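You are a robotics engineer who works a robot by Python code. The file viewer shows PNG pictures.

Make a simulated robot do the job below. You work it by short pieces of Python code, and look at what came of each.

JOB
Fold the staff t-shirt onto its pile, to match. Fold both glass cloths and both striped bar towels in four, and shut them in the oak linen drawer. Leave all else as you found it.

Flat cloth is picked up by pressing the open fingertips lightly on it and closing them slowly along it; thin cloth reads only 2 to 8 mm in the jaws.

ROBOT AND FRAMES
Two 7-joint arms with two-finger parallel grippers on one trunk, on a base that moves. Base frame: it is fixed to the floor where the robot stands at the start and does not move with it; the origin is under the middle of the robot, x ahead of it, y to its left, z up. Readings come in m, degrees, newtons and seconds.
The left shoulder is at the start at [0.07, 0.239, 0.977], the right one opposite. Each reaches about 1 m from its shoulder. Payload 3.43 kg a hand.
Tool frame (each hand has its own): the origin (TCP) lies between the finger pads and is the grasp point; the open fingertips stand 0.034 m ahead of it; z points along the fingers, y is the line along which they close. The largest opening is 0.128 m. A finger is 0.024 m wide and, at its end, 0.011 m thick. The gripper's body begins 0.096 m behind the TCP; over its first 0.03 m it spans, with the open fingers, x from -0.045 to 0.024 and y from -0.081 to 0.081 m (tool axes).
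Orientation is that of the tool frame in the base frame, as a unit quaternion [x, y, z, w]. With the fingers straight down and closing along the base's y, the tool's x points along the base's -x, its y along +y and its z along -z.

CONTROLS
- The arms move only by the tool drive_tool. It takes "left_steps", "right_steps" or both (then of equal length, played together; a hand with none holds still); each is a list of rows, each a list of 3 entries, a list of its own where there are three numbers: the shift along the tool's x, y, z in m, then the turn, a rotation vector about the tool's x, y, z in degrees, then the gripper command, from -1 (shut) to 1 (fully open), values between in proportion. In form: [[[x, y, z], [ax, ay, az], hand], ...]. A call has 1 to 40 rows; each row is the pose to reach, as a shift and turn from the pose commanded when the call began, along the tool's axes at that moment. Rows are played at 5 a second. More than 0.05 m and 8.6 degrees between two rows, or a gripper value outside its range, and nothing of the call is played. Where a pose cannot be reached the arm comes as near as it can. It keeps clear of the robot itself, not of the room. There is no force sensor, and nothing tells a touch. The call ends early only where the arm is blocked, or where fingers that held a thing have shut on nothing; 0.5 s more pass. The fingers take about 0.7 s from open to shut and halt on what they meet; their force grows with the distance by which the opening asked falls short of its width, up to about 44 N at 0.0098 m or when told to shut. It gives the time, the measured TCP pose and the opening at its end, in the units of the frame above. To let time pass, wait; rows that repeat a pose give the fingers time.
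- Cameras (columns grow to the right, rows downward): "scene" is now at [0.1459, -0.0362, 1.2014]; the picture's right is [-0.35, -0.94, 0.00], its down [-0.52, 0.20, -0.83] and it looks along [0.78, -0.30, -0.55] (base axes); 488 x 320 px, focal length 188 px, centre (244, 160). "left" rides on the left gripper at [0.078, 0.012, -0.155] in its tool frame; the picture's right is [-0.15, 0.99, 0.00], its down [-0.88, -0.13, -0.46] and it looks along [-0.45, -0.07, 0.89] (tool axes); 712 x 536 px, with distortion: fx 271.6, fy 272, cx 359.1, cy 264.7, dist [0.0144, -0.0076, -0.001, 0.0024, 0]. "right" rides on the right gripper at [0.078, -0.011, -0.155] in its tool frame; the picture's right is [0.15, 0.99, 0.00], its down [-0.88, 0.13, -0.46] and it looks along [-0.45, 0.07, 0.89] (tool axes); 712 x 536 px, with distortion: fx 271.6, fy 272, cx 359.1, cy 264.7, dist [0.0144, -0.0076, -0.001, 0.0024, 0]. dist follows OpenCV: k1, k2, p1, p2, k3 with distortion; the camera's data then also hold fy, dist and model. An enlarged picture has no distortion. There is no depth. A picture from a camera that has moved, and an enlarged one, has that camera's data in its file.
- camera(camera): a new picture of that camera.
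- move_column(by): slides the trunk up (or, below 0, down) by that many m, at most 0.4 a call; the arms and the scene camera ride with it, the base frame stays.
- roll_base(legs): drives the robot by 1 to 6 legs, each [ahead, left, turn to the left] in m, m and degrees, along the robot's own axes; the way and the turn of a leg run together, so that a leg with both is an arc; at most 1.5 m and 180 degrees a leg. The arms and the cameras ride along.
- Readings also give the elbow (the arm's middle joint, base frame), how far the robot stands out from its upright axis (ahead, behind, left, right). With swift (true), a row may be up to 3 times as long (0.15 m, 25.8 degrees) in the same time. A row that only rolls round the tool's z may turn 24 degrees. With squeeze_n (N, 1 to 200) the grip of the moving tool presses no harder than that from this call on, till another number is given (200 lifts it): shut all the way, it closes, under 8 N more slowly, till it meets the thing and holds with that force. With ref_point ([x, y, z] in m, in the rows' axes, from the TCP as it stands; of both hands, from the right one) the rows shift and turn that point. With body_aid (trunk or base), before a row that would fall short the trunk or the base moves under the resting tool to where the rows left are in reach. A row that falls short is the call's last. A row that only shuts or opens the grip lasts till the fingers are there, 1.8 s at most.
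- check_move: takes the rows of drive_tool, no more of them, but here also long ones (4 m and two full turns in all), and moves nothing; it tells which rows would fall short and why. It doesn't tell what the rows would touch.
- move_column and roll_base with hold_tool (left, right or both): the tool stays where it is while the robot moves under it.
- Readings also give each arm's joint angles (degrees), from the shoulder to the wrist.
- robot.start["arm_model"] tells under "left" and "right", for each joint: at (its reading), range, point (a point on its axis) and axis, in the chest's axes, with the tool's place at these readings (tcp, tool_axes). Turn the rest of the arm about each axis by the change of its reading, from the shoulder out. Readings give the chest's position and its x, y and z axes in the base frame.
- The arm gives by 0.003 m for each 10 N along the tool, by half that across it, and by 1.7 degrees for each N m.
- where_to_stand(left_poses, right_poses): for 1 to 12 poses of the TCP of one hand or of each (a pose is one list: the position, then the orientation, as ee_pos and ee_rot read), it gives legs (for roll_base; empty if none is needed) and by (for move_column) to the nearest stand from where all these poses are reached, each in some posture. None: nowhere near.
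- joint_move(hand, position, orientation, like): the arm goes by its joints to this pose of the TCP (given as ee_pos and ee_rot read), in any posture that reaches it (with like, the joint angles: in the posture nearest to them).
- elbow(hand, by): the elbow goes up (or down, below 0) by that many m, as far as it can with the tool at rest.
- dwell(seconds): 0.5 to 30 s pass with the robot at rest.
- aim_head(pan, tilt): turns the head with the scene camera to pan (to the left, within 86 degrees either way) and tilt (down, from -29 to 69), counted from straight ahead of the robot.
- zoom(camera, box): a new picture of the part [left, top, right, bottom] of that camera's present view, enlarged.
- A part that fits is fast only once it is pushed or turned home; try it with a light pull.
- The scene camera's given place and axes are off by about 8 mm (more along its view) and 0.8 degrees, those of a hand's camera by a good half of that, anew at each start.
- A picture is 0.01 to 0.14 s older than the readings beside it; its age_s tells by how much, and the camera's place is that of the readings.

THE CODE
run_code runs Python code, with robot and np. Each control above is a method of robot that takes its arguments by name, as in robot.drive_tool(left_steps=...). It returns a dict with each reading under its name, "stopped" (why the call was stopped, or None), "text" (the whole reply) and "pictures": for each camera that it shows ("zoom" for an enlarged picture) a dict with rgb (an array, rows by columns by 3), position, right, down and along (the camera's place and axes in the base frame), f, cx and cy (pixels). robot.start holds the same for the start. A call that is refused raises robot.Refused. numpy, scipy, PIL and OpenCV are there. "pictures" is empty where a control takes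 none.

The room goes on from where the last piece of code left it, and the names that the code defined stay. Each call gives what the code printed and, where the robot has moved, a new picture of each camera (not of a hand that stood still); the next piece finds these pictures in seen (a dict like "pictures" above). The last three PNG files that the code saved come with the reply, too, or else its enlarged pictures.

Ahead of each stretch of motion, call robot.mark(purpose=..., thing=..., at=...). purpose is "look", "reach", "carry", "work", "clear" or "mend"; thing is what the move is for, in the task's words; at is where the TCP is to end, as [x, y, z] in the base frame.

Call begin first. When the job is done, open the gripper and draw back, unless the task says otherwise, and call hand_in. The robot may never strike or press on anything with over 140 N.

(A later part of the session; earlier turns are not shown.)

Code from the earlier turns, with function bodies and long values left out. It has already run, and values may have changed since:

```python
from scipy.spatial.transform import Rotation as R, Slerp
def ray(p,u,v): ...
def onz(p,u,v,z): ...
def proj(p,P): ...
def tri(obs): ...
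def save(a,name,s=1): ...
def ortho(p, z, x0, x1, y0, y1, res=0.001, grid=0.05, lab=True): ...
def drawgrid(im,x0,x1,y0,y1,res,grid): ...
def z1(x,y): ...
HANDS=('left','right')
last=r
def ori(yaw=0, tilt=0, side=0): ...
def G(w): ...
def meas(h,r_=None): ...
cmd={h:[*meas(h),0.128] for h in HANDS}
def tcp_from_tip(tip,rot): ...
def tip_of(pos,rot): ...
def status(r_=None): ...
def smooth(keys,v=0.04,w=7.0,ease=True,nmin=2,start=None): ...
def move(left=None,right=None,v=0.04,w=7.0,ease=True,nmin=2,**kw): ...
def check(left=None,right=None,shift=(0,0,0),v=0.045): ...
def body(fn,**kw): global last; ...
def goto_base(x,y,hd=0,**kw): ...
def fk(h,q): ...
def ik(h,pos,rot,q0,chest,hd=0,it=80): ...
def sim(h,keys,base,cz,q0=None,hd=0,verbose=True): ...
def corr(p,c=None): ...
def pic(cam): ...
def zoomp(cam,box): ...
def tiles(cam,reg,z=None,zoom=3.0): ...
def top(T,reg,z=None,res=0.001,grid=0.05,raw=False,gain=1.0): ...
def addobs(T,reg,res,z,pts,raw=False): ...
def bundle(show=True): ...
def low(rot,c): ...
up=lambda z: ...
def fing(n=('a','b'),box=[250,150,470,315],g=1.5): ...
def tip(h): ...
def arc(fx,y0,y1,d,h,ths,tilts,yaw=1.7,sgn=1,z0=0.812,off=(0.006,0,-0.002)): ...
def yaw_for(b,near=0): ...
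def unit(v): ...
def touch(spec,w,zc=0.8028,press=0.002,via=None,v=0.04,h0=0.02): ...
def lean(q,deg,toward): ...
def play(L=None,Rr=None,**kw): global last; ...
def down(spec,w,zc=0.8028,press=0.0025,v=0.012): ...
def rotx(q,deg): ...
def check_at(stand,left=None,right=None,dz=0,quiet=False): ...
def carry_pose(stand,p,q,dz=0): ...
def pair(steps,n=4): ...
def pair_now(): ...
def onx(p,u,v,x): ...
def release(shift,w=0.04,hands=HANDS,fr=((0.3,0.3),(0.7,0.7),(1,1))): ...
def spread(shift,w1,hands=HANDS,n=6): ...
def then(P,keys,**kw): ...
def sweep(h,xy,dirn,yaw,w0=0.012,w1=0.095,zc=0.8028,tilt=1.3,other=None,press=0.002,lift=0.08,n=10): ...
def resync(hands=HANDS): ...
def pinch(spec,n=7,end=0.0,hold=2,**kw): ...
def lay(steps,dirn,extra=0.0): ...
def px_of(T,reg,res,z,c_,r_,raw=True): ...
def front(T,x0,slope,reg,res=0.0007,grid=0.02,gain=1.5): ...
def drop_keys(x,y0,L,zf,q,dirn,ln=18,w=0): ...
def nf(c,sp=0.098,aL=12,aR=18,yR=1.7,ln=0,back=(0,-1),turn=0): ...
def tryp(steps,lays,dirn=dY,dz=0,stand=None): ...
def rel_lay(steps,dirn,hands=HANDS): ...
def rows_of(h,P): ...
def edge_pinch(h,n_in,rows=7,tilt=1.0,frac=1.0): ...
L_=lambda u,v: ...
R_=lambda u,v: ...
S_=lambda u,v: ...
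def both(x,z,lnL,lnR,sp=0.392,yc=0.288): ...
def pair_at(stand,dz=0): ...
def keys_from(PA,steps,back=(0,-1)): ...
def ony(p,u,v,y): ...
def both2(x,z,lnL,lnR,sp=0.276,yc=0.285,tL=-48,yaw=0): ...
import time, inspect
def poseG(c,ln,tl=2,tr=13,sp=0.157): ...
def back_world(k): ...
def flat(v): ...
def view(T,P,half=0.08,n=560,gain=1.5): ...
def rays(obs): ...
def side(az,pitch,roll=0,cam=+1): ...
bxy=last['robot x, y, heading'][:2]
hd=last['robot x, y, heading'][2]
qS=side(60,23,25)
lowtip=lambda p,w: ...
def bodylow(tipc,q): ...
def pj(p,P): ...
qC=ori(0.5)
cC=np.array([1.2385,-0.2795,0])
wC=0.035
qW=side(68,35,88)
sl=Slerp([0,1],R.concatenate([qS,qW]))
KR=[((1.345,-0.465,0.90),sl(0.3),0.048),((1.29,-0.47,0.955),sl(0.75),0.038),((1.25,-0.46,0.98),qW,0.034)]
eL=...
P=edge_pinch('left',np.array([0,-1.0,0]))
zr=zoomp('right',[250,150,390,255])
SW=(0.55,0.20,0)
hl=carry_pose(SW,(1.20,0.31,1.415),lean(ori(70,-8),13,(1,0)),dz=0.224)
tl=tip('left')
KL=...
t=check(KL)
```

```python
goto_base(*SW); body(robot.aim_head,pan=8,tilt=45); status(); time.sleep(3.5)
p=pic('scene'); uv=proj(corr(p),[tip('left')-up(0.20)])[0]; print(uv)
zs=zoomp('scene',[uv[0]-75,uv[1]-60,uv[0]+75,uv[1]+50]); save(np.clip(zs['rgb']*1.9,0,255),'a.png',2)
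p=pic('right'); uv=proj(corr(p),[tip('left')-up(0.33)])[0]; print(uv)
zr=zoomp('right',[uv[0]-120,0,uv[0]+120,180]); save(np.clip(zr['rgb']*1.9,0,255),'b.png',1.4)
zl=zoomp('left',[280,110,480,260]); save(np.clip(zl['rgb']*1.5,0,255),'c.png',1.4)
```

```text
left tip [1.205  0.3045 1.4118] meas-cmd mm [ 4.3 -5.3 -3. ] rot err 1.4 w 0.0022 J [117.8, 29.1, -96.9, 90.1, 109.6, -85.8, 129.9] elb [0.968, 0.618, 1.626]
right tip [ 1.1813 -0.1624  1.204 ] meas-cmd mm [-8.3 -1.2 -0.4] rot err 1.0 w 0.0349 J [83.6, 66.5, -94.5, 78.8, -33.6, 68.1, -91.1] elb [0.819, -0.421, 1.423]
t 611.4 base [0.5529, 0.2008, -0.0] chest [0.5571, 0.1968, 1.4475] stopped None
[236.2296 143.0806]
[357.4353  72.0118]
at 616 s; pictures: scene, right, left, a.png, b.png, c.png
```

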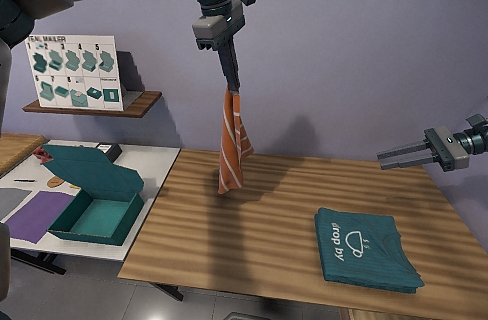

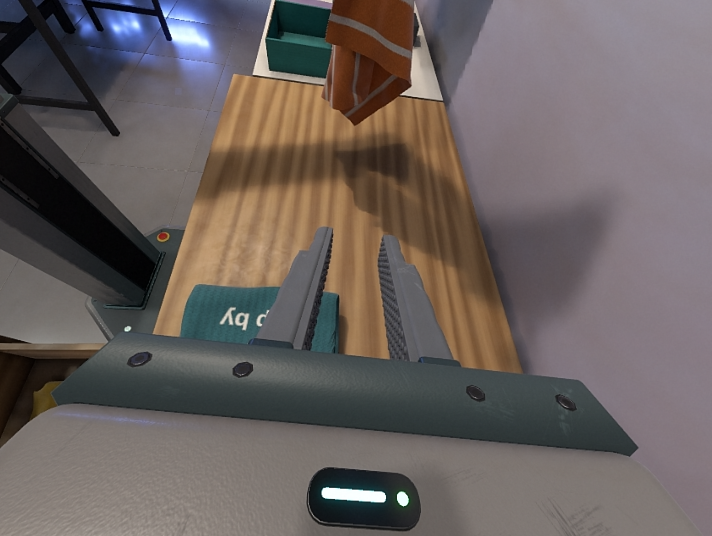

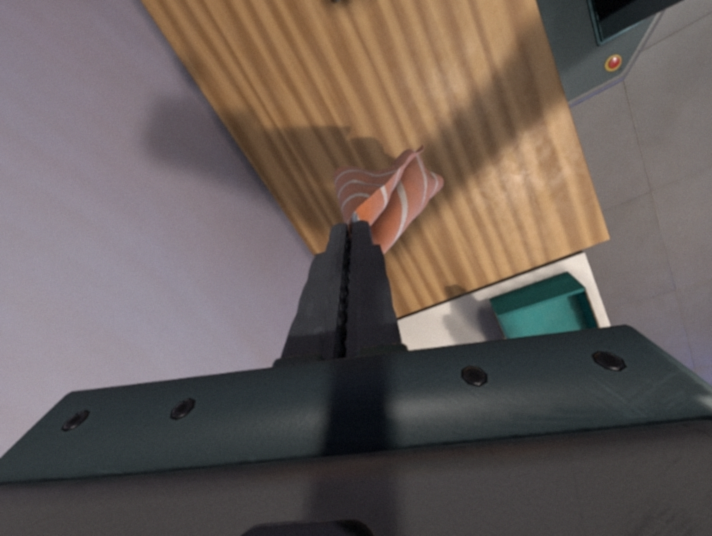

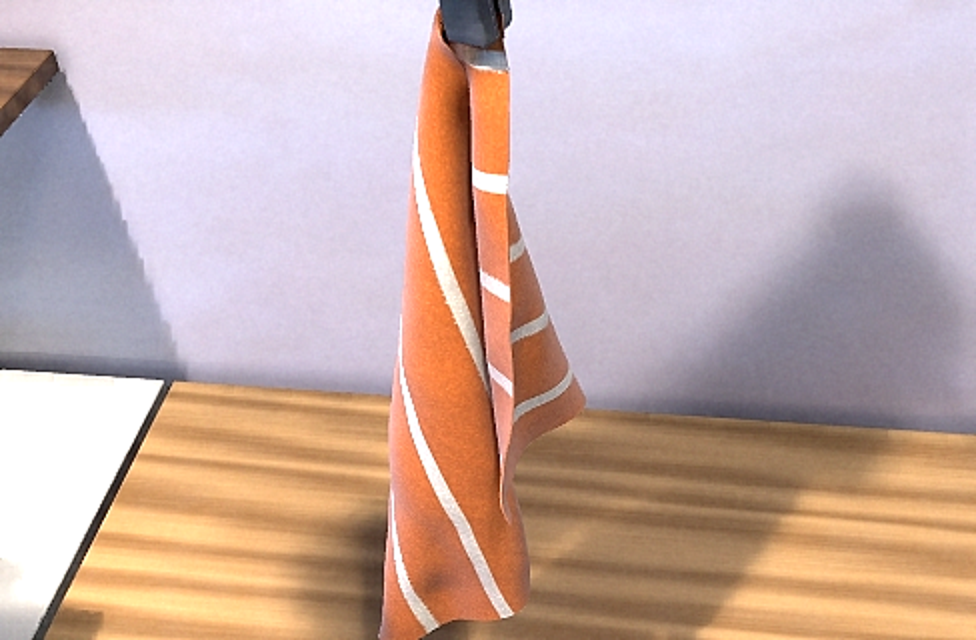

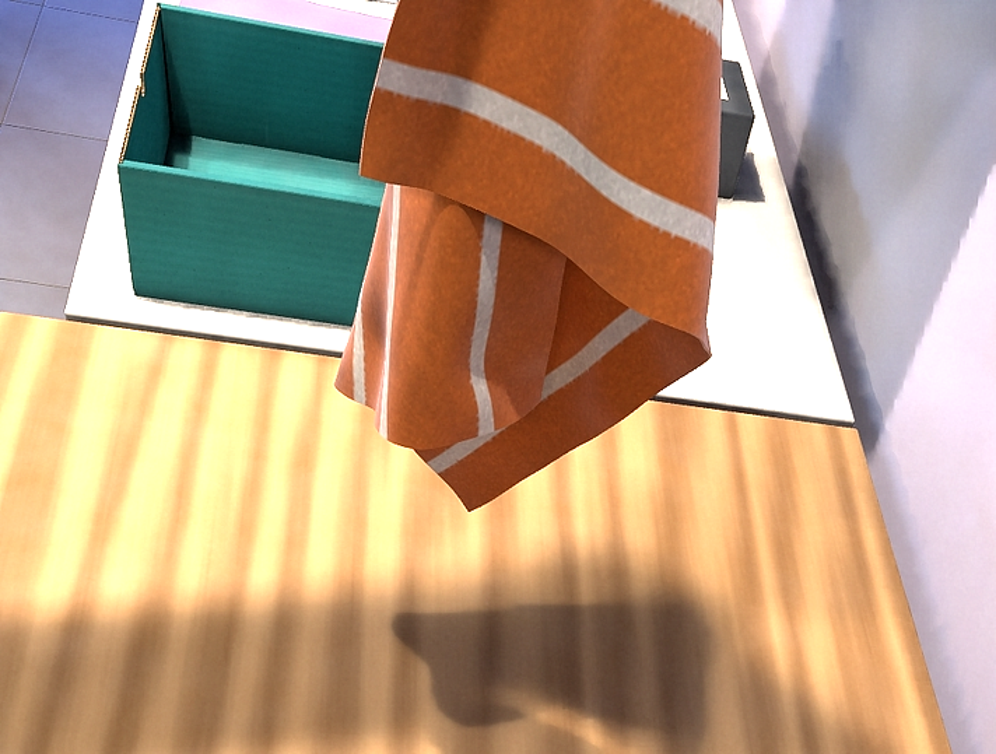

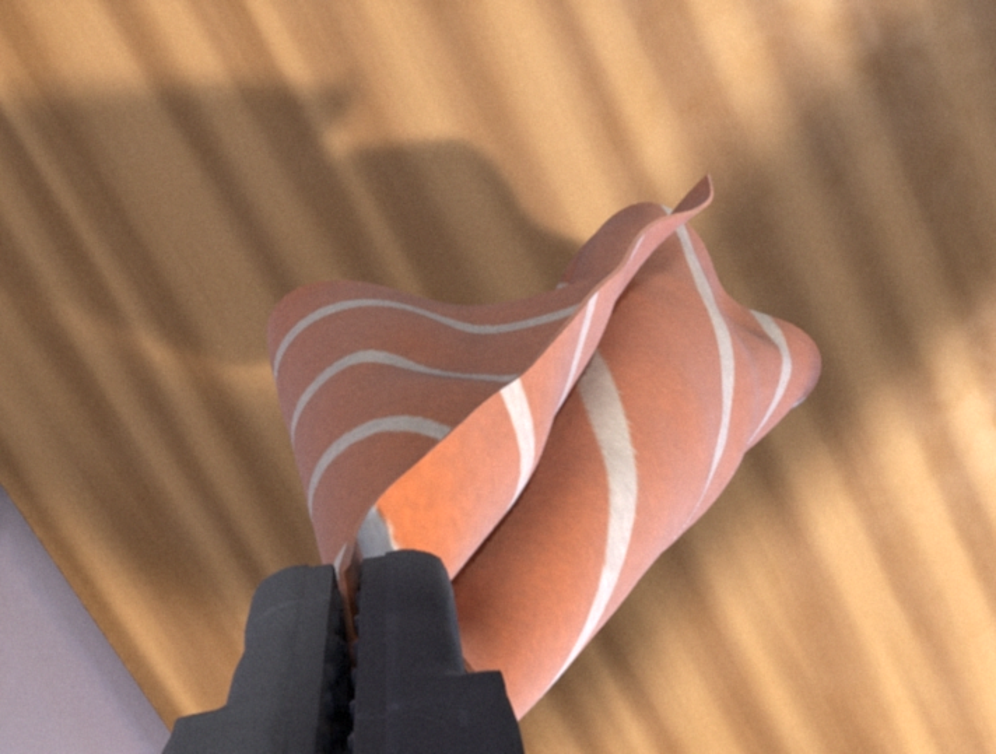

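```python
cs,cr,cl=corr(zs),corr(zr),corr(zl)
print('corner',tri([R_(360,176),S_(510,524),L_(710,175)]))
print('s5 end',tri([R_(377,75),S_(503,462)]))
print('flute',tri([R_(710,350),S_(585,405),L_(275,310)]))
print('bottom',tri([R_(470,511),S_(470,700)]))
print('flute2',tri([R_(400,445),S_(525,605),L_(640,203)]))
print('flute3',tri([R_(338,388),L_(820,355)]))
for zz in (1.10,1.12,1.14): print(onz(cl,710/1.4,175/1.4,zz),onz(cl,675/1.4,212/1.4,zz),onz(cl,575/1.4,290/1.4,zz))
z2=zoomp('scene',[222,135,262,175]); save(np.clip(z2['rgb']*1.7,0,255),'a.png',2)
z3=zoomp('left',[370,130,450,190]); save(np.clip(z3['rgb']*1.5,0,255),'b.png',1.4)
z4=zoomp('right',[300,0,420,90]); save(np.clip(z4['rgb']*1.7,0,255),'c.png',1.4)
```

```text
corner (array([1.136 , 0.2862, 1.1342]), [3.2170398957841346, 2.4342367011730768, 9.02970305494849])
s5 end (array([1.1436, 0.2922, 1.1713]), [10.435005339403537, 4.232981946462099])
flute (array([1.2868, 0.2544, 1.1032]), [10.742274821216581, 4.422637042794548, 8.296517354087877])
bottom (array([1.173 , 0.3385, 0.9301]), [46.95517424407112, 25.153295019109116])
flute2 (array([1.1606, 0.2846, 1.0222]), [4.782262237753511, 2.915560616363639, 9.237339318820199])
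flute3 (array([1.1262, 0.37  , 0.9983]), [2.8842948883126995, 4.211054435119987])
[1.1386 0.2846 1.1   ] [1.1529 0.2892 1.1   ] [1.192  0.2951 1.1   ]
[1.1386 0.2839 1.12  ] [1.1523 0.2883 1.12  ] [1.1898 0.294  1.12  ]
[1.1386 0.2832 1.14  ] [1.1517 0.2875 1.14  ] [1.1876 0.2929 1.14  ]
at 620 s; pictures: a.png, b.png, c.png
```

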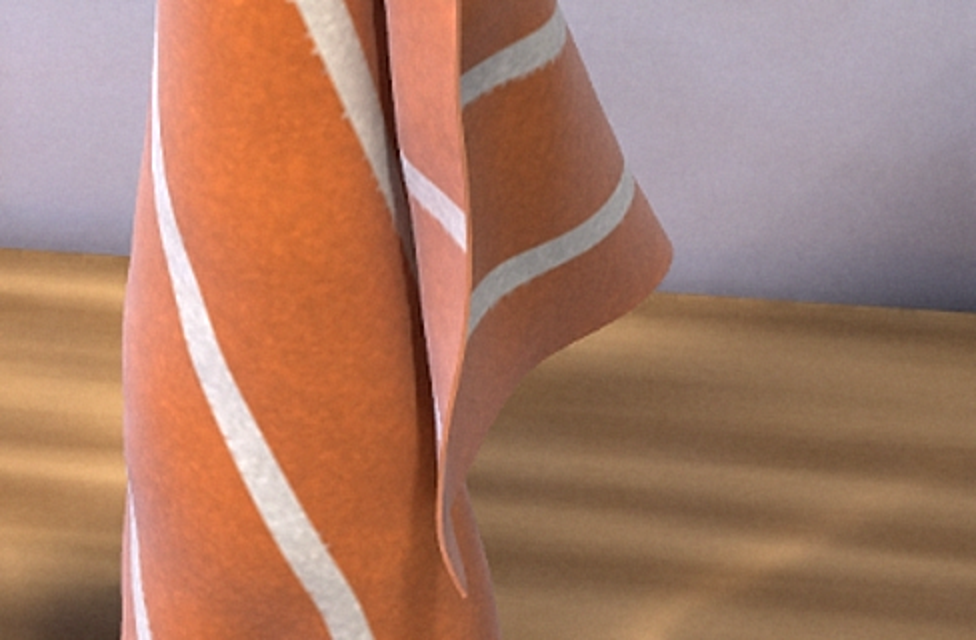

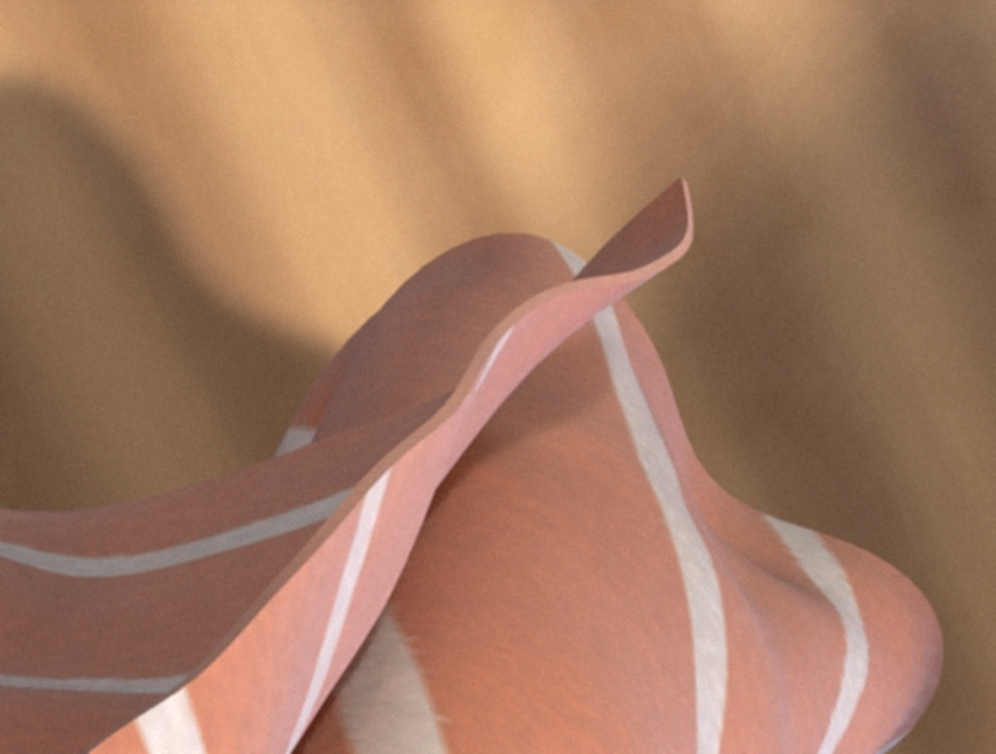

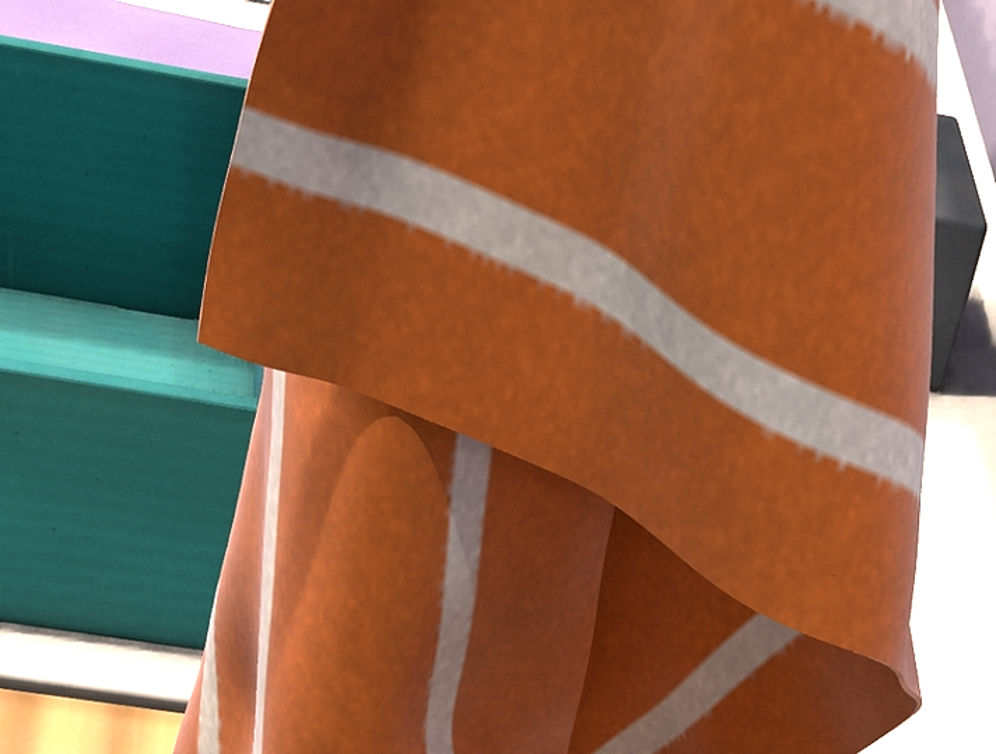

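```python
bxy=last['robot x, y, heading'][:2]; hd=last['robot x, y, heading'][2]
tm=tip_of(*meas('left')); C2=np.array([1.138,0.2845,1.134])
for rot,pitch in [(0,30),(0,40),(15,35),(28,30),(28,38)]:
    Rz_=R.from_euler('z',rot,degrees=True); c2=tm+Rz_.apply(C2-tm); A=17+rot
    q=side(A,pitch,90); f=q.apply([0,0,1]); h_=unit(f*[1,1,0])
    tg=c2+0.024*h_+up(0.007)
    sl=Slerp([0,1],R.concatenate([cmd['right'][1],q]))
    ks=[(tip('right')+(tg-0.05*f-tip('right'))*u,sl(u)) for u in np.linspace(0.1,1,10)]+[(tg,q)]
    s_=sim('right',ks,bxy,1.4475,hd=hd,verbose=False)
    print(rot,pitch,np.round(tg,3),max(round(float(e),3) for _,e,_ in s_),np.round(s_[4][0]),np.round(s_[-2][0]),np.round(s_[-1][0]),np.round(s_[-1][2][3],2))
    print('   ',robot.check_move(right_steps=rows_of('right',[(tcp_from_tip(p,qq_),qq_,0.03) for p,qq_ in ks]))['text'][:150])
```

```text
0 30 [1.161 0.292 1.141] 0.044 [  77.   62.  -96.  127. -137.   27.   36.] [ 101.   -1. -128.  129. -159.   90.  133.] [  97.    0. -129.  120. -162.   83.  129.] [ 1.05 -0.02  1.48]
    every row is in reach
0 40 [1.161 0.292 1.141] 0.0 [  87.   60. -104.  126. -128.   29.   34.] [  71.   12.  -90.  126. -158.   99.   88.] [  72.   12.  -94.  118. -159.   91.   88.] [ 1.03 -0.1   1.32]
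    every row is in reach
15 35 [1.166 0.281 1.141] 0.017 [  93.   61. -113.  121. -107.   17.    8.] [  73.   25.  -95.  131. -162.   78.   80.] [  75.   22.  -99.  122. -162.   71.   82.] [ 1.02 -0.17  1.34]
    every row is in reach
28 30 [1.172 0.272 1.141] 0.0 [  90.   62. -109.  115.  -69.   17.  -36.] [  49.   32.  -67.  129. -158.   62.   43.] [  47.   27.  -67.  120. -159.   59.   40.] [ 0.92 -0.21  1.19]
    every row is in reach
28 38 [1.172 0.272 1.141] 0.0 [  92.   61. -109.  115.  -75.   22.  -27.] [  69.   32.  -84.  127. -149.   62.   56.] [  66.   28.  -84.  119. -151.   59.   54.] [ 0.99 -0.21  1.29]
    every row is in reach
at 620 s; pictures: scene
```

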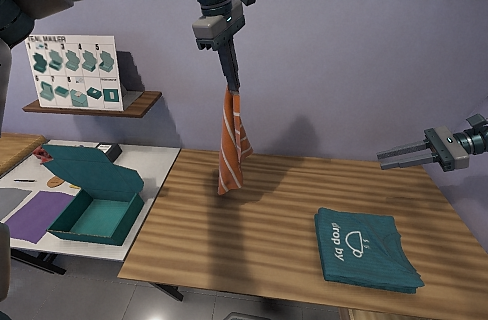

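```python
rot=23; pitch=38; Rz_=R.from_euler('z',rot,degrees=True); c2=tm+Rz_.apply(C2-tm); A=17+rot
qg=side(A,pitch,90); fg=qg.apply([0,0,1]); hg=unit(fg*[1,1,0]); tg=c2+0.024*hg+up(0.007); print(c2,tg)
tl,ql=tip('left'),cmd['left'][1]
KL=[(tl,R.from_euler('z',rot*u,degrees=True)*ql,0) for u in (0.55,1.0,1.0)]
KR=[((1.16,-0.02,1.19),side(72,52,90),0.032),((1.115,0.13,1.18),side(52,50,90),0.03),(tg-0.075*hg+up(0.022),qg,0.028)]
t=check(KL+[KL[-1]],KR+[(tg,qg,0.028)])
o=smooth({'left':KL,'right':KR},0.035,6.5)
s_=sim('right',[(tip_of(p,q),q) for p,q,w in o['right']][::2],bxy,1.4475,hd=hd); s_=sim('left',[KL[-1][:2]],bxy,1.4475,hd=hd)
if 'every row' in t:
    robot.mark(purpose='reach',thing='orange striped bar towel',at=[float(x) for x in tcp_from_tip(tg,qg)])
    play(o['left'],o['right']); status(); time.sleep(3.5)
    p=pic('scene'); uv=proj(corr(p),[c2])[0]; print(uv)
    zs=zoomp('scene',[uv[0]-40,uv[1]-32,uv[0]+40,uv[1]+22]); save(np.clip(zs['rgb']*1.8,0,255),'a.png',2)
    zr=zoomp('right',[250,100,490,280]); save(np.clip(zr['rgb']*1.8,0,255),'b.png',1.4)
    zl=zoomp('left',[320,110,460,215]); save(np.clip(zl['rgb']*1.5,0,255),'c.png',1.4)
```

```text
[1.1511 0.2599 1.134 ] [1.1695 0.2753 1.141 ]
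every row is in reach
right [ 1.187 -0.15   1.203] err 0.000 [ 84.  65. -95.  80. -36.  67. -88.] elb [ 0.83 -0.42  1.42]
right [ 1.176 -0.092  1.197] err 0.000 [ 89.  66. -99.  95. -49.  54. -67.] elb [ 0.83 -0.42  1.44]
right [ 1.162 -0.029  1.191] err 0.000 [  95.   62. -104.  107.  -67.   47.  -39.] elb [ 0.86 -0.4   1.46]
right [1.142 0.033 1.187] err 0.000 [  97.   58. -108.  118.  -87.   39.   -8.] elb [ 0.88 -0.39  1.47]
right [1.121 0.094 1.183] err 0.000 [  95.   52. -107.  128. -114.   41.   29.] elb [ 0.91 -0.36  1.47]
right [1.114 0.157 1.177] err 0.000 [  87.   44. -100.  132. -135.   52.   55.] elb [ 0.96 -0.31  1.42]
right [1.112 0.216 1.165] err 0.000 [  73.   35.  -92.  134. -154.   67.   68.] elb [ 0.98 -0.26  1.34]
left [1.201 0.309 1.415] err 0.000 [ 122.   28. -103.   93.  109.  -83.  155.] elb [0.96 0.61 1.65]
left tip [1.2041 0.3052 1.4113] meas-cmd mm [ 3.5 -4.6 -3.5] rot err 1.6 w 0.0022 J [120.9, 26.9, -101.0, 91.5, 108.4, -85.4, 154.6] elb [0.965, 0.603, 1.646]
right tip [1.1076 0.2277 1.1643] meas-cmd mm [-4.9  0.6  1. ] rot err 0.9 w 0.0288 J [77.5, 32.1, -99.3, 135.2, -160.1, 68.1, 77.0] elb [0.99, -0.242, 1.36]
t 624.5 base [0.5529, 0.2008, -0.0] chest [0.5569, 0.1986, 1.4476] stopped None
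[248.6669 170.2869]
at 626 s; pictures: scene, right, left, a.png, b.png, c.png
```

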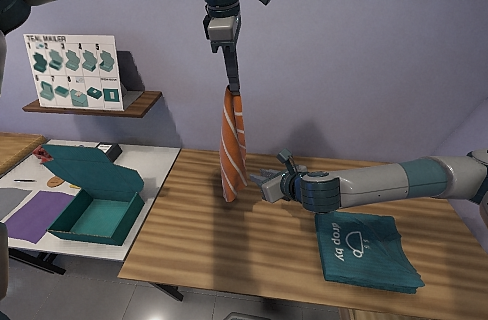

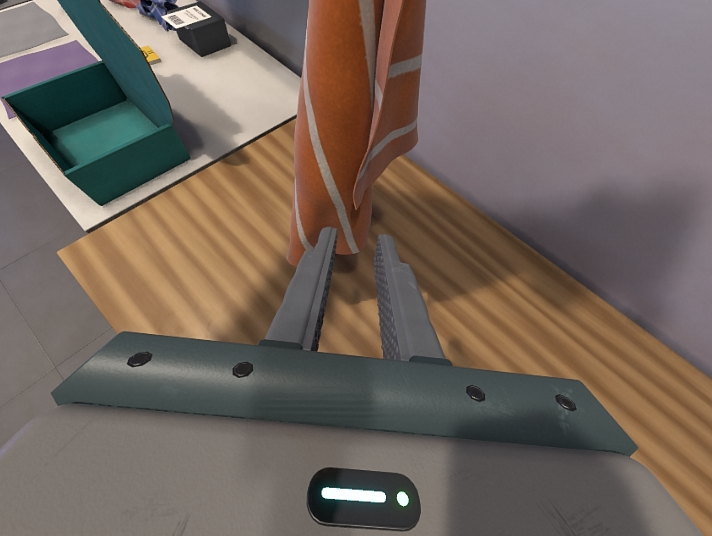

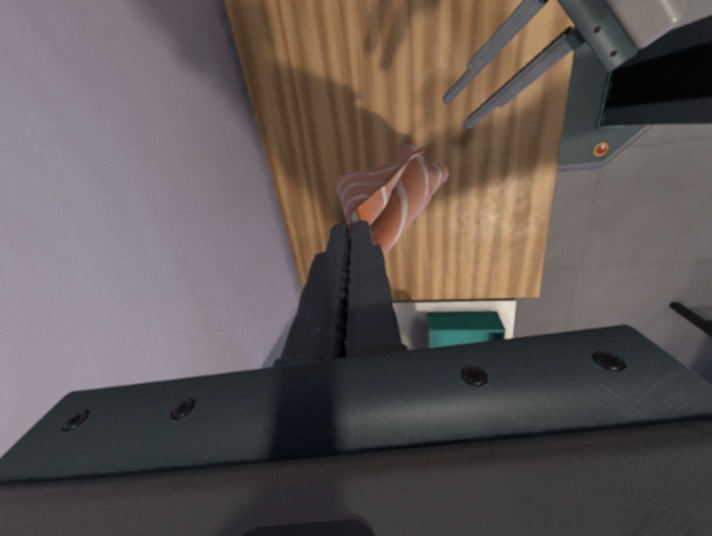

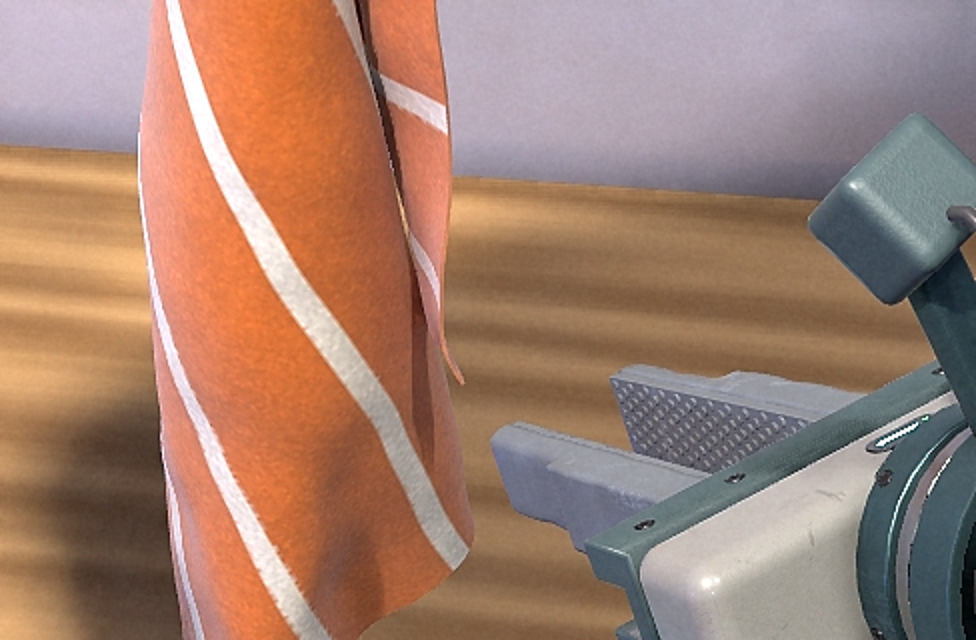

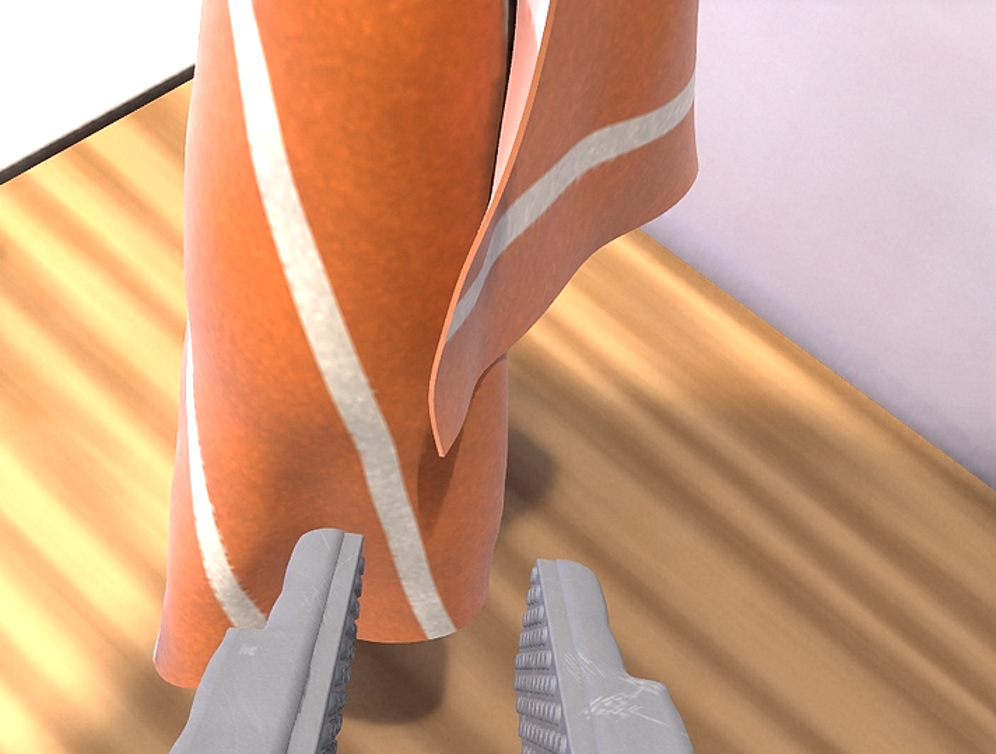

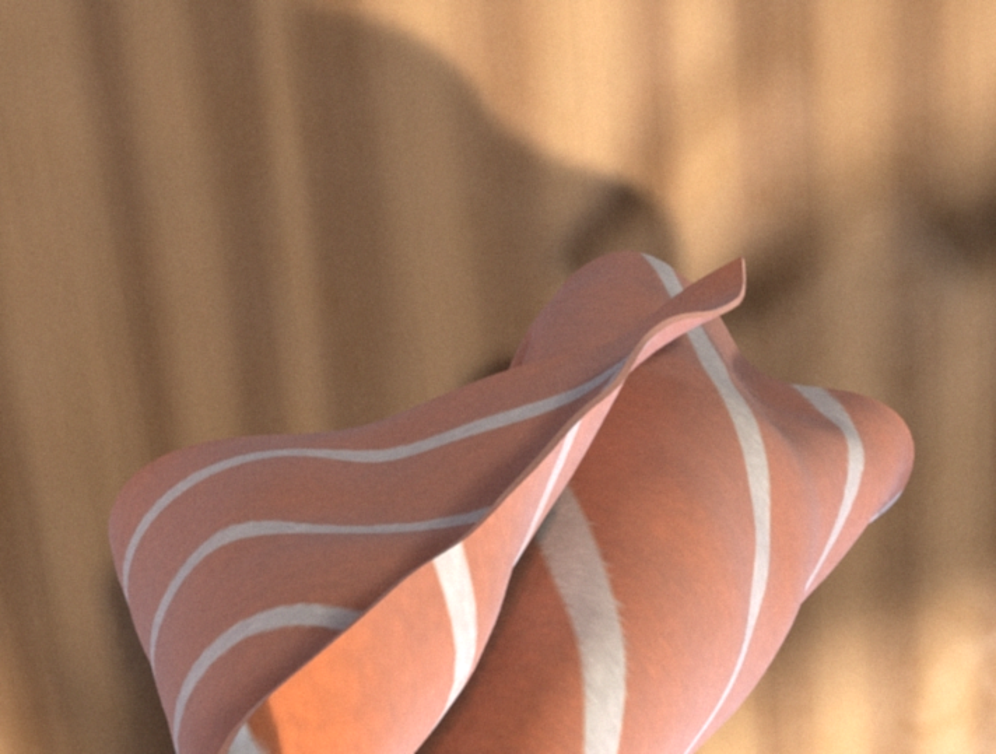

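```python
cs,cr,cl=corr(zs),corr(zr),corr(zl)
Cc,_r=tri([R_(442,456),S_(464,385),L_(744,258)]); print('corner',Cc,_r)
print('corner RL',tri([R_(442,456),L_(744,258)]))
print('s5',tri([R_(446,335),S_(441,295),L_(708,318)]))
print('left finger tip',tri([R_(362,535),S_(516,423)]), tip_of(*meas('right'))+meas('right')[1].apply([0.012,-0.0144,0]))
print('stripe bottom',tri([R_(442,637),S_(462,562),L_(648,255)]))
for zz in (1.125,): print([np.round(onz(cl,u/1.4,v/1.4,zz),4) for u,v in [(744,258),(680,292),(600,335),(510,370)]])
# the stripe on the flute behind the flap
for (ur,vr,ul,vl) in [(370,430,752,420),(340,350,765,520)]:
    print(tri([R_(ur,vr),L_(ul,vl)]))
def epi(pa,ua,va,pb,curve):
    best=min(((max(tri([(pa,ua,va),(pb,u/1.4,v/1.4)])[1]),u,v) for u,v in curve)); return best,tri([(pa,ua,va),(pb,best[1]/1.4,best[2]/1.4)])[0]
cv=np.array([(648,255),(675,290),(700,335),(730,385),(752,430),(762,480),(760,540),(750,620),(730,690)],float)
cv=np.vstack([cv[i]+(cv[i+1]-cv[i])*t for i in range(len(cv)-1) for t in np.linspace(0,1,10)])
for ur,vr in [(410,545),(375,445),(335,370),(290,260)]: print(epi(cr,ur/1.4,vr/1.4,cl,cv))
```

```text
corner [1.1481 0.2654 1.1362] [2.2417863779874225, 0.901067574872726, 3.3370351476014024]
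corner RL (array([1.148 , 0.265 , 1.1374]), [2.1555678809763057, 2.362040896592642])
s5 (array([1.1554, 0.2738, 1.1647]), [6.500279462401377, 2.105942368742987, 2.910620143480485])
left finger tip (array([1.1024, 0.2455, 1.1745]), [1.198102413163464, 0.5247017148121413]) [1.104  0.2435 1.1739]
stripe bottom (array([1.1698, 0.2684, 1.0173]), [3.483601941635388, 0.9656751154273162, 6.330880236147495])
[array([1.1482, 0.265 , 1.125 ]), array([1.1617, 0.2702, 1.125 ]), array([1.1791, 0.277 , 1.125 ]), array([1.1991, 0.2821, 1.125 ])]
(array([1.1494, 0.2953, 1.1178]), [12.37873235070486, 13.619736766509726])
(array([1.1496, 0.3118, 1.1333]), [23.965190828366822, 25.51836038390566])
((0.9461922819792867, np.float64(694.4444444444445), np.float64(325.0)), array([1.1592, 0.2808, 1.0705]))
((0.05535548650095283, np.float64(726.6666666666666), np.float64(379.44444444444446)), array([1.1522, 0.2902, 1.1128]))
((0.06361351555377091, np.float64(753.1111111111111), np.float64(435.55555555555554)), array([1.1472, 0.2999, 1.1354]))
((0.14157011884422155, np.float64(760.6666666666666), np.float64(520.0)), array([1.1466, 0.314 , 1.1584]))
at 626 s; pictures: none, as the robot has not moved
```

```python
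qg=side(34,39,90); fg=qg.apply([0,0,1]); hg=unit(fg*[1,1,0]); tg=np.array([1.1658,0.2742,1.1415]); eR=meas('right')[0]-cmd['right'][0]
KR=[(tg-0.04*hg+up(0.008)-eR,qg,0.025),(tg-eR,qg,0.024)]
t=check(right=KR)
if 'every row' in t:
    move(right=KR,v=0.018,w=5); status()
    zs=zoomp('scene',[uv[0]-40,uv[1]-32,uv[0]+40,uv[1]+22]); save(np.clip(zs['rgb']*1.8,0,255),'a.png',2)
    zr=zoomp('right',[280,160,440,280]); save(np.clip(zr['rgb']*1.8,0,255),'b.png',1.4)
    zl=zoomp('left',[360,110,480,200]); save(np.clip(zl['rgb']*1.5,0,255),'c.png',1.4)
```

```text
every row is in reach
left tip [1.2043 0.3057 1.411 ] meas-cmd mm [ 3.7 -4.1 -3.8] rot err 1.6 w 0.0022 J [120.9, 26.9, -101.0, 91.5, 108.4, -85.4, 154.6] elb [0.965, 0.603, 1.646]
right tip [1.1665 0.2741 1.1431] meas-cmd mm [-4.4  0.5  2.3] rot err 0.8 w 0.0258 J [76.0, 23.0, -97.4, 122.1, -158.3, 69.5, 78.2] elb [1.014, -0.179, 1.345]
t 627.3 base [0.5529, 0.2008, -0.0] chest [0.5575, 0.1993, 1.4474] stopped None
at 628 s; pictures: scene, right, a.png, b.png, c.png
```

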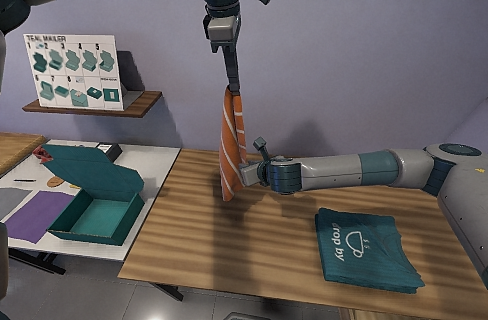

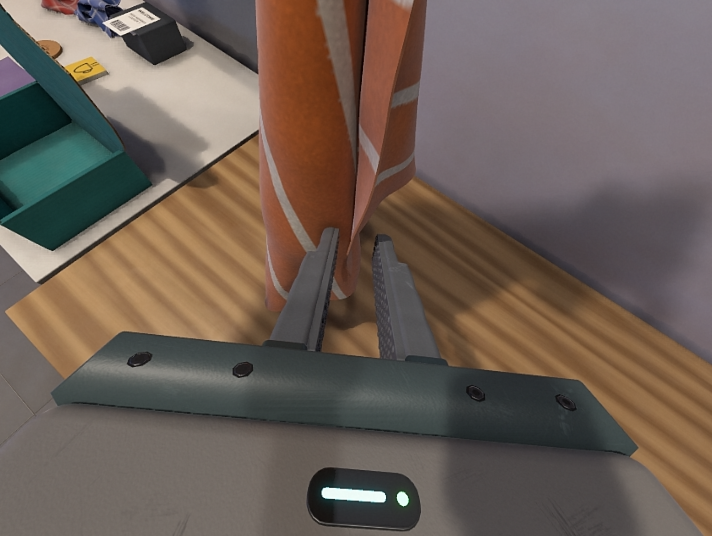

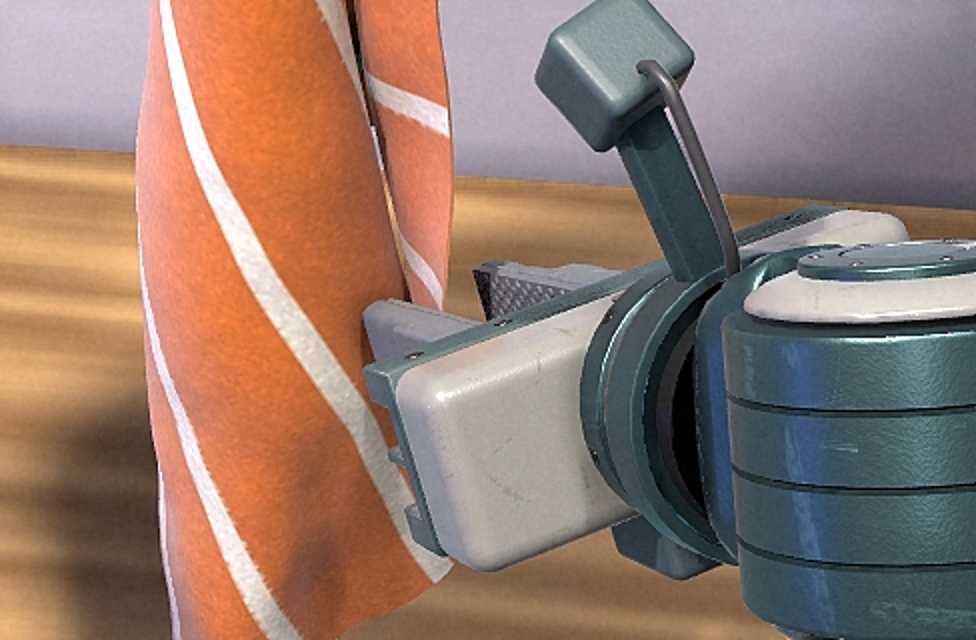

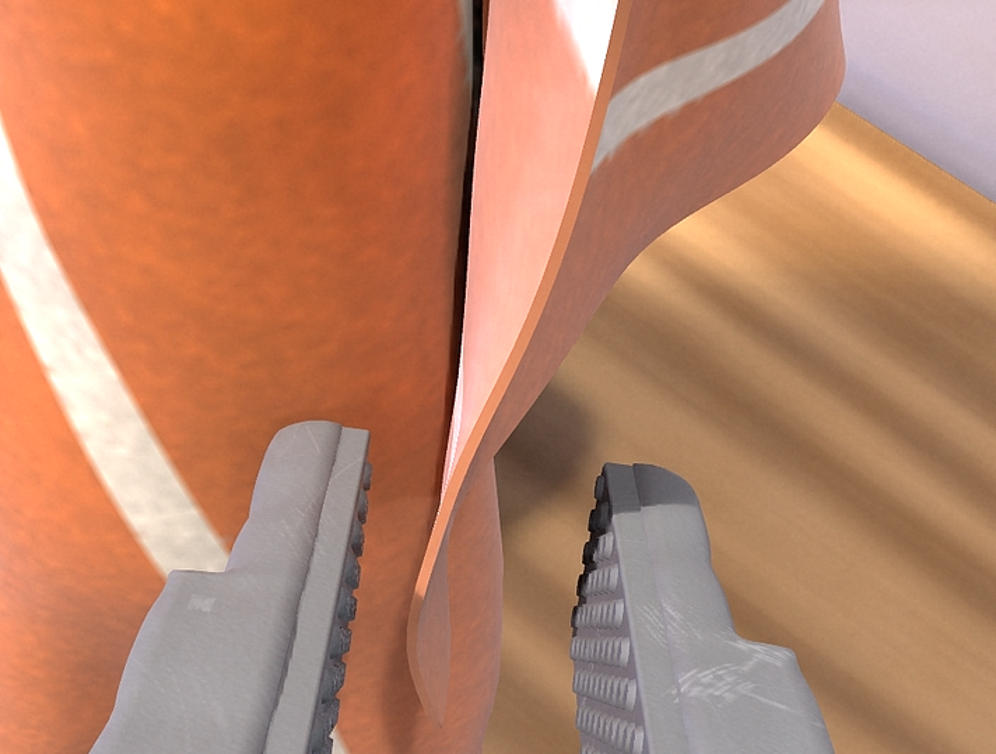

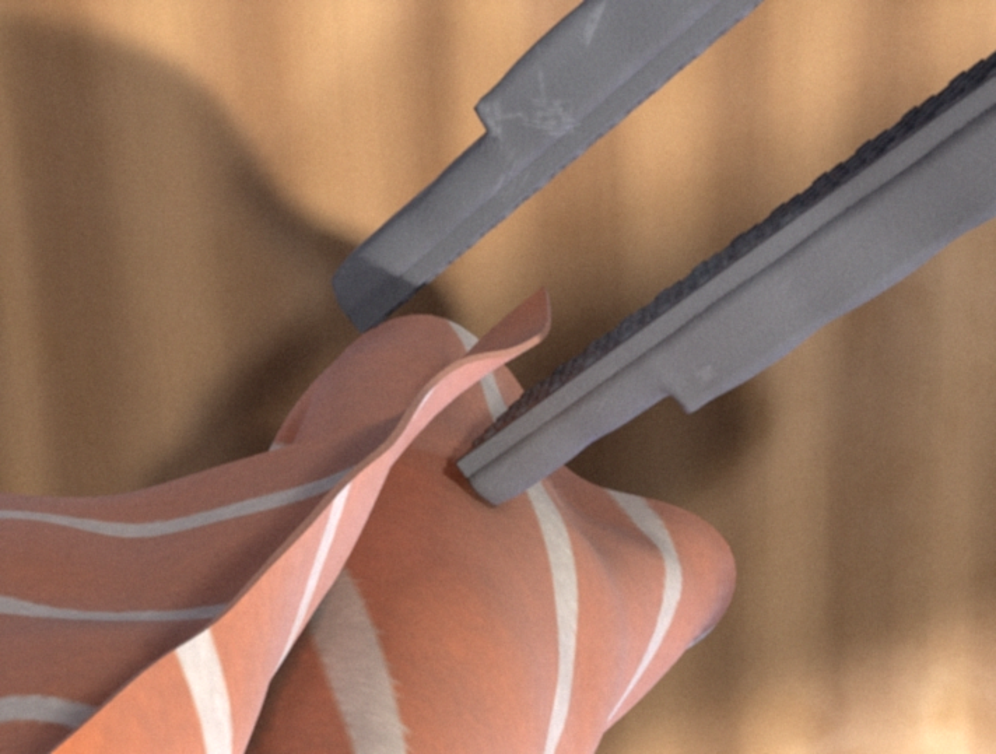

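```python
t0=tip('right'); nl=np.array([-hg[1],hg[0],0])
P=[(tcp_from_tip(t0+(nl*0.003+up(-0.003))*(i+1)/4,qg),qg,0.024*(3-i)/4) for i in range(4)]
P.append((P[-1][0]+up(0.0012),qg,0))
play(None,P); print(last['right_gripper_width'], np.linalg.norm(tip_of(*meas('left'))-tip_of(*meas('right'))))
fing(n=(None,'b'),g=1.8)
spO=0.270
KL=[((1.19,0.335,1.40),lean(ori(90,-14),12,(1,0)),0),((1.165,0.385,1.36),lean(ori(90,-28),8,(1,0)),0),((1.10,0.42,1.305),lean(ori(90,-42),0,(1,0)),0),both2(0.99,1.262,-6,-8,sp=spO)[0]]
KR=[((1.16,0.25,1.155),side(52,44,90),0),((1.14,0.18,1.205),side(70,54,90),0),((1.095,0.158,1.265),side(85,72,90),0),both2(0.99,1.262,-6,-8,sp=spO)[1]]
print([round(float(np.linalg.norm(np.array(a[0])-b[0])),3) for a,b in zip(KL,KR)], np.linalg.norm(tip('left')-tip('right')))
t=check(KL,KR)
o=smooth({'left':KL,'right':KR},0.03,6.5)
print([round(float(np.linalg.norm(tip_of(*a[:2])-tip_of(*b[:2]))),3) for a,b in zip(o['left'],o['right'])])
for h in HANDS: s_=sim(h,[(tip_of(p,q),q) for p,q,w in o[h]][::2],bxy,1.447)
```

```text
0.002 0.274725949432473
[0.261, 0.258, 0.265, 0.27] 0.2801442099038472
every row is in reach
[0.279, 0.275, 0.267, 0.26, 0.254, 0.255, 0.258, 0.257, 0.258, 0.262, 0.265, 0.266, 0.268, 0.269, 0.27, 0.27]
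left [1.201 0.311 1.414] err 0.000 [ 121.   29. -101.   94.  108.  -83.  155.] elb [0.96 0.62 1.64]
left [1.194 0.326 1.406] err 0.000 [118.  35. -98.  97. 109. -80. 151.] elb [0.95 0.66 1.62]
left [1.183 0.351 1.389] err 0.000 [114.  43. -95. 100. 111. -77. 146.] elb [0.93 0.7  1.58]
left [1.167 0.383 1.363] err 0.000 [108.  51. -91. 103. 114. -73. 140.] elb [0.91 0.75 1.54]
left [1.139 0.407 1.334] err 0.000 [101.  58. -89. 105. 119. -71. 135.] elb [0.88 0.78 1.5 ]
left [1.1   0.42  1.305] err 0.000 [ 94.  65. -86. 108. 125. -68. 130.] elb [0.84 0.81 1.46]
left [1.053 0.42  1.283] err 0.000 [ 90.  70. -86. 115. 127. -64. 130.] elb [0.8  0.83 1.45]
left [1.001 0.42  1.265] err 0.000 [ 87.  75. -86. 123. 128. -61. 130.] elb [0.77 0.84 1.44]
right [1.168 0.275 1.139] err 0.000 [  76.   24.  -98.  121. -156.   66.   76.] elb [ 1.02 -0.18  1.35]
right [1.163 0.26  1.149] err 0.000 [  82.   29. -101.  120. -145.   53.   64.] elb [ 1.01 -0.22  1.39]
right [1.155 0.227 1.169] err 0.000 [  94.   33. -109.  119. -126.   39.   46.] elb [ 1.   -0.25  1.47]
right [1.142 0.182 1.202] err 0.000 [ 106.   36. -116.  116.  -94.   33.   14.] elb [ 0.98 -0.27  1.53]
right [1.123 0.167 1.24 ] err 0.000 [ 111.   34. -114.  114.  -77.   45.   -3.] elb [ 0.97 -0.26  1.57]
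right [1.095 0.158 1.265] err 0.000 [ 115.   31. -112.  113.  -69.   57.  -11.] elb [ 0.98 -0.23  1.6 ]
right [1.055 0.153 1.265] err 0.000 [ 117.   27. -111.  114.  -66.   65.   -9.] elb [ 0.98 -0.21  1.62]
right [1.005 0.15  1.263] err 0.000 [ 118.   23. -110.  117.  -62.   70.   -5.] elb [ 0.99 -0.18  1.63]
at 629 s; pictures: scene, right, b.png
```

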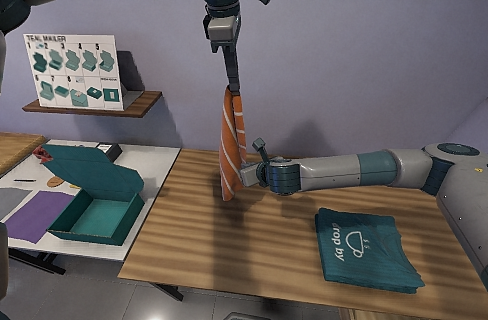

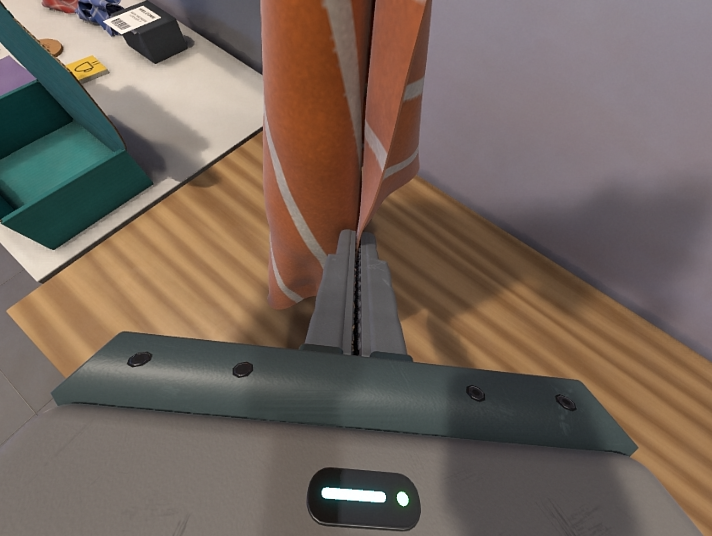

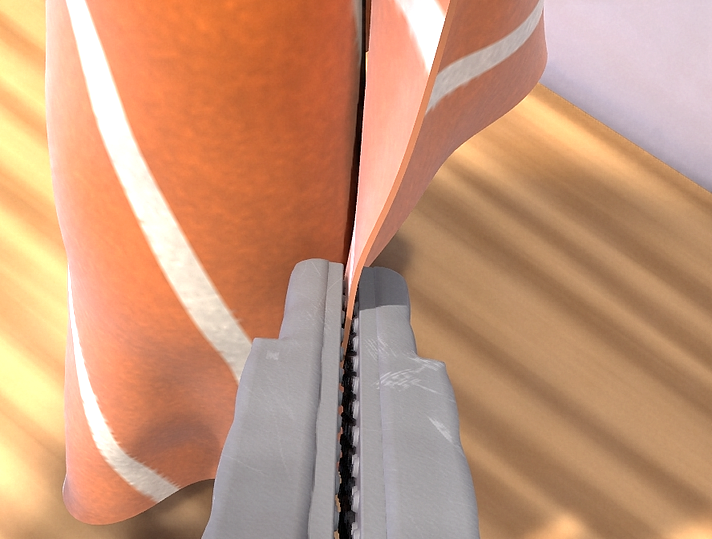

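```python
spO=0.275
KL[-1]=both2(0.99,1.262,-6,-8,sp=spO)[0]; KR[-1]=both2(0.99,1.262,-6,-8,sp=spO)[1]
o=smooth({'left':KL,'right':KR},0.03,6.5)
robot.mark(purpose='work',thing='orange striped bar towel',at=[0.99,0.448,1.285])
play(o['left'],o['right']); status(); print(pair_now()); time.sleep(3.5)
zs=zoomp('scene',[130,125,370,310]); save(np.clip(zs['rgb']*1.6,0,255),'c.png',2); fing(box=[200,100,520,330],g=1.6)
```

```text
left tip [0.9906 0.4205 1.2631] meas-cmd mm [ 1.  -2.1  1.2] rot err 1.0 w 0.0022 J [91.7, 75.9, -92.4, 123.6, 130.1, -59.9, 128.9] elb [0.757, 0.8461, 1.451]
right tip [0.9877 0.1492 1.261 ] meas-cmd mm [-6.6  1.4 -1. ] rot err 0.9 w 0.002 J [121.7, 21.1, -113.9, 120.1, -60.6, 66.6, -4.7] elb [0.977, -0.168, 1.653]
t 632.8 base [0.5529, 0.2008, -0.0] chest [0.5561, 0.2005, 1.4482] stopped None
(array([0.9892, 0.2849, 1.262 ]), np.float64(89.40032527770593), np.float64(0.27132640997342966))
at 637 s; pictures: scene, right, left, c.png, a.png, b.png
```

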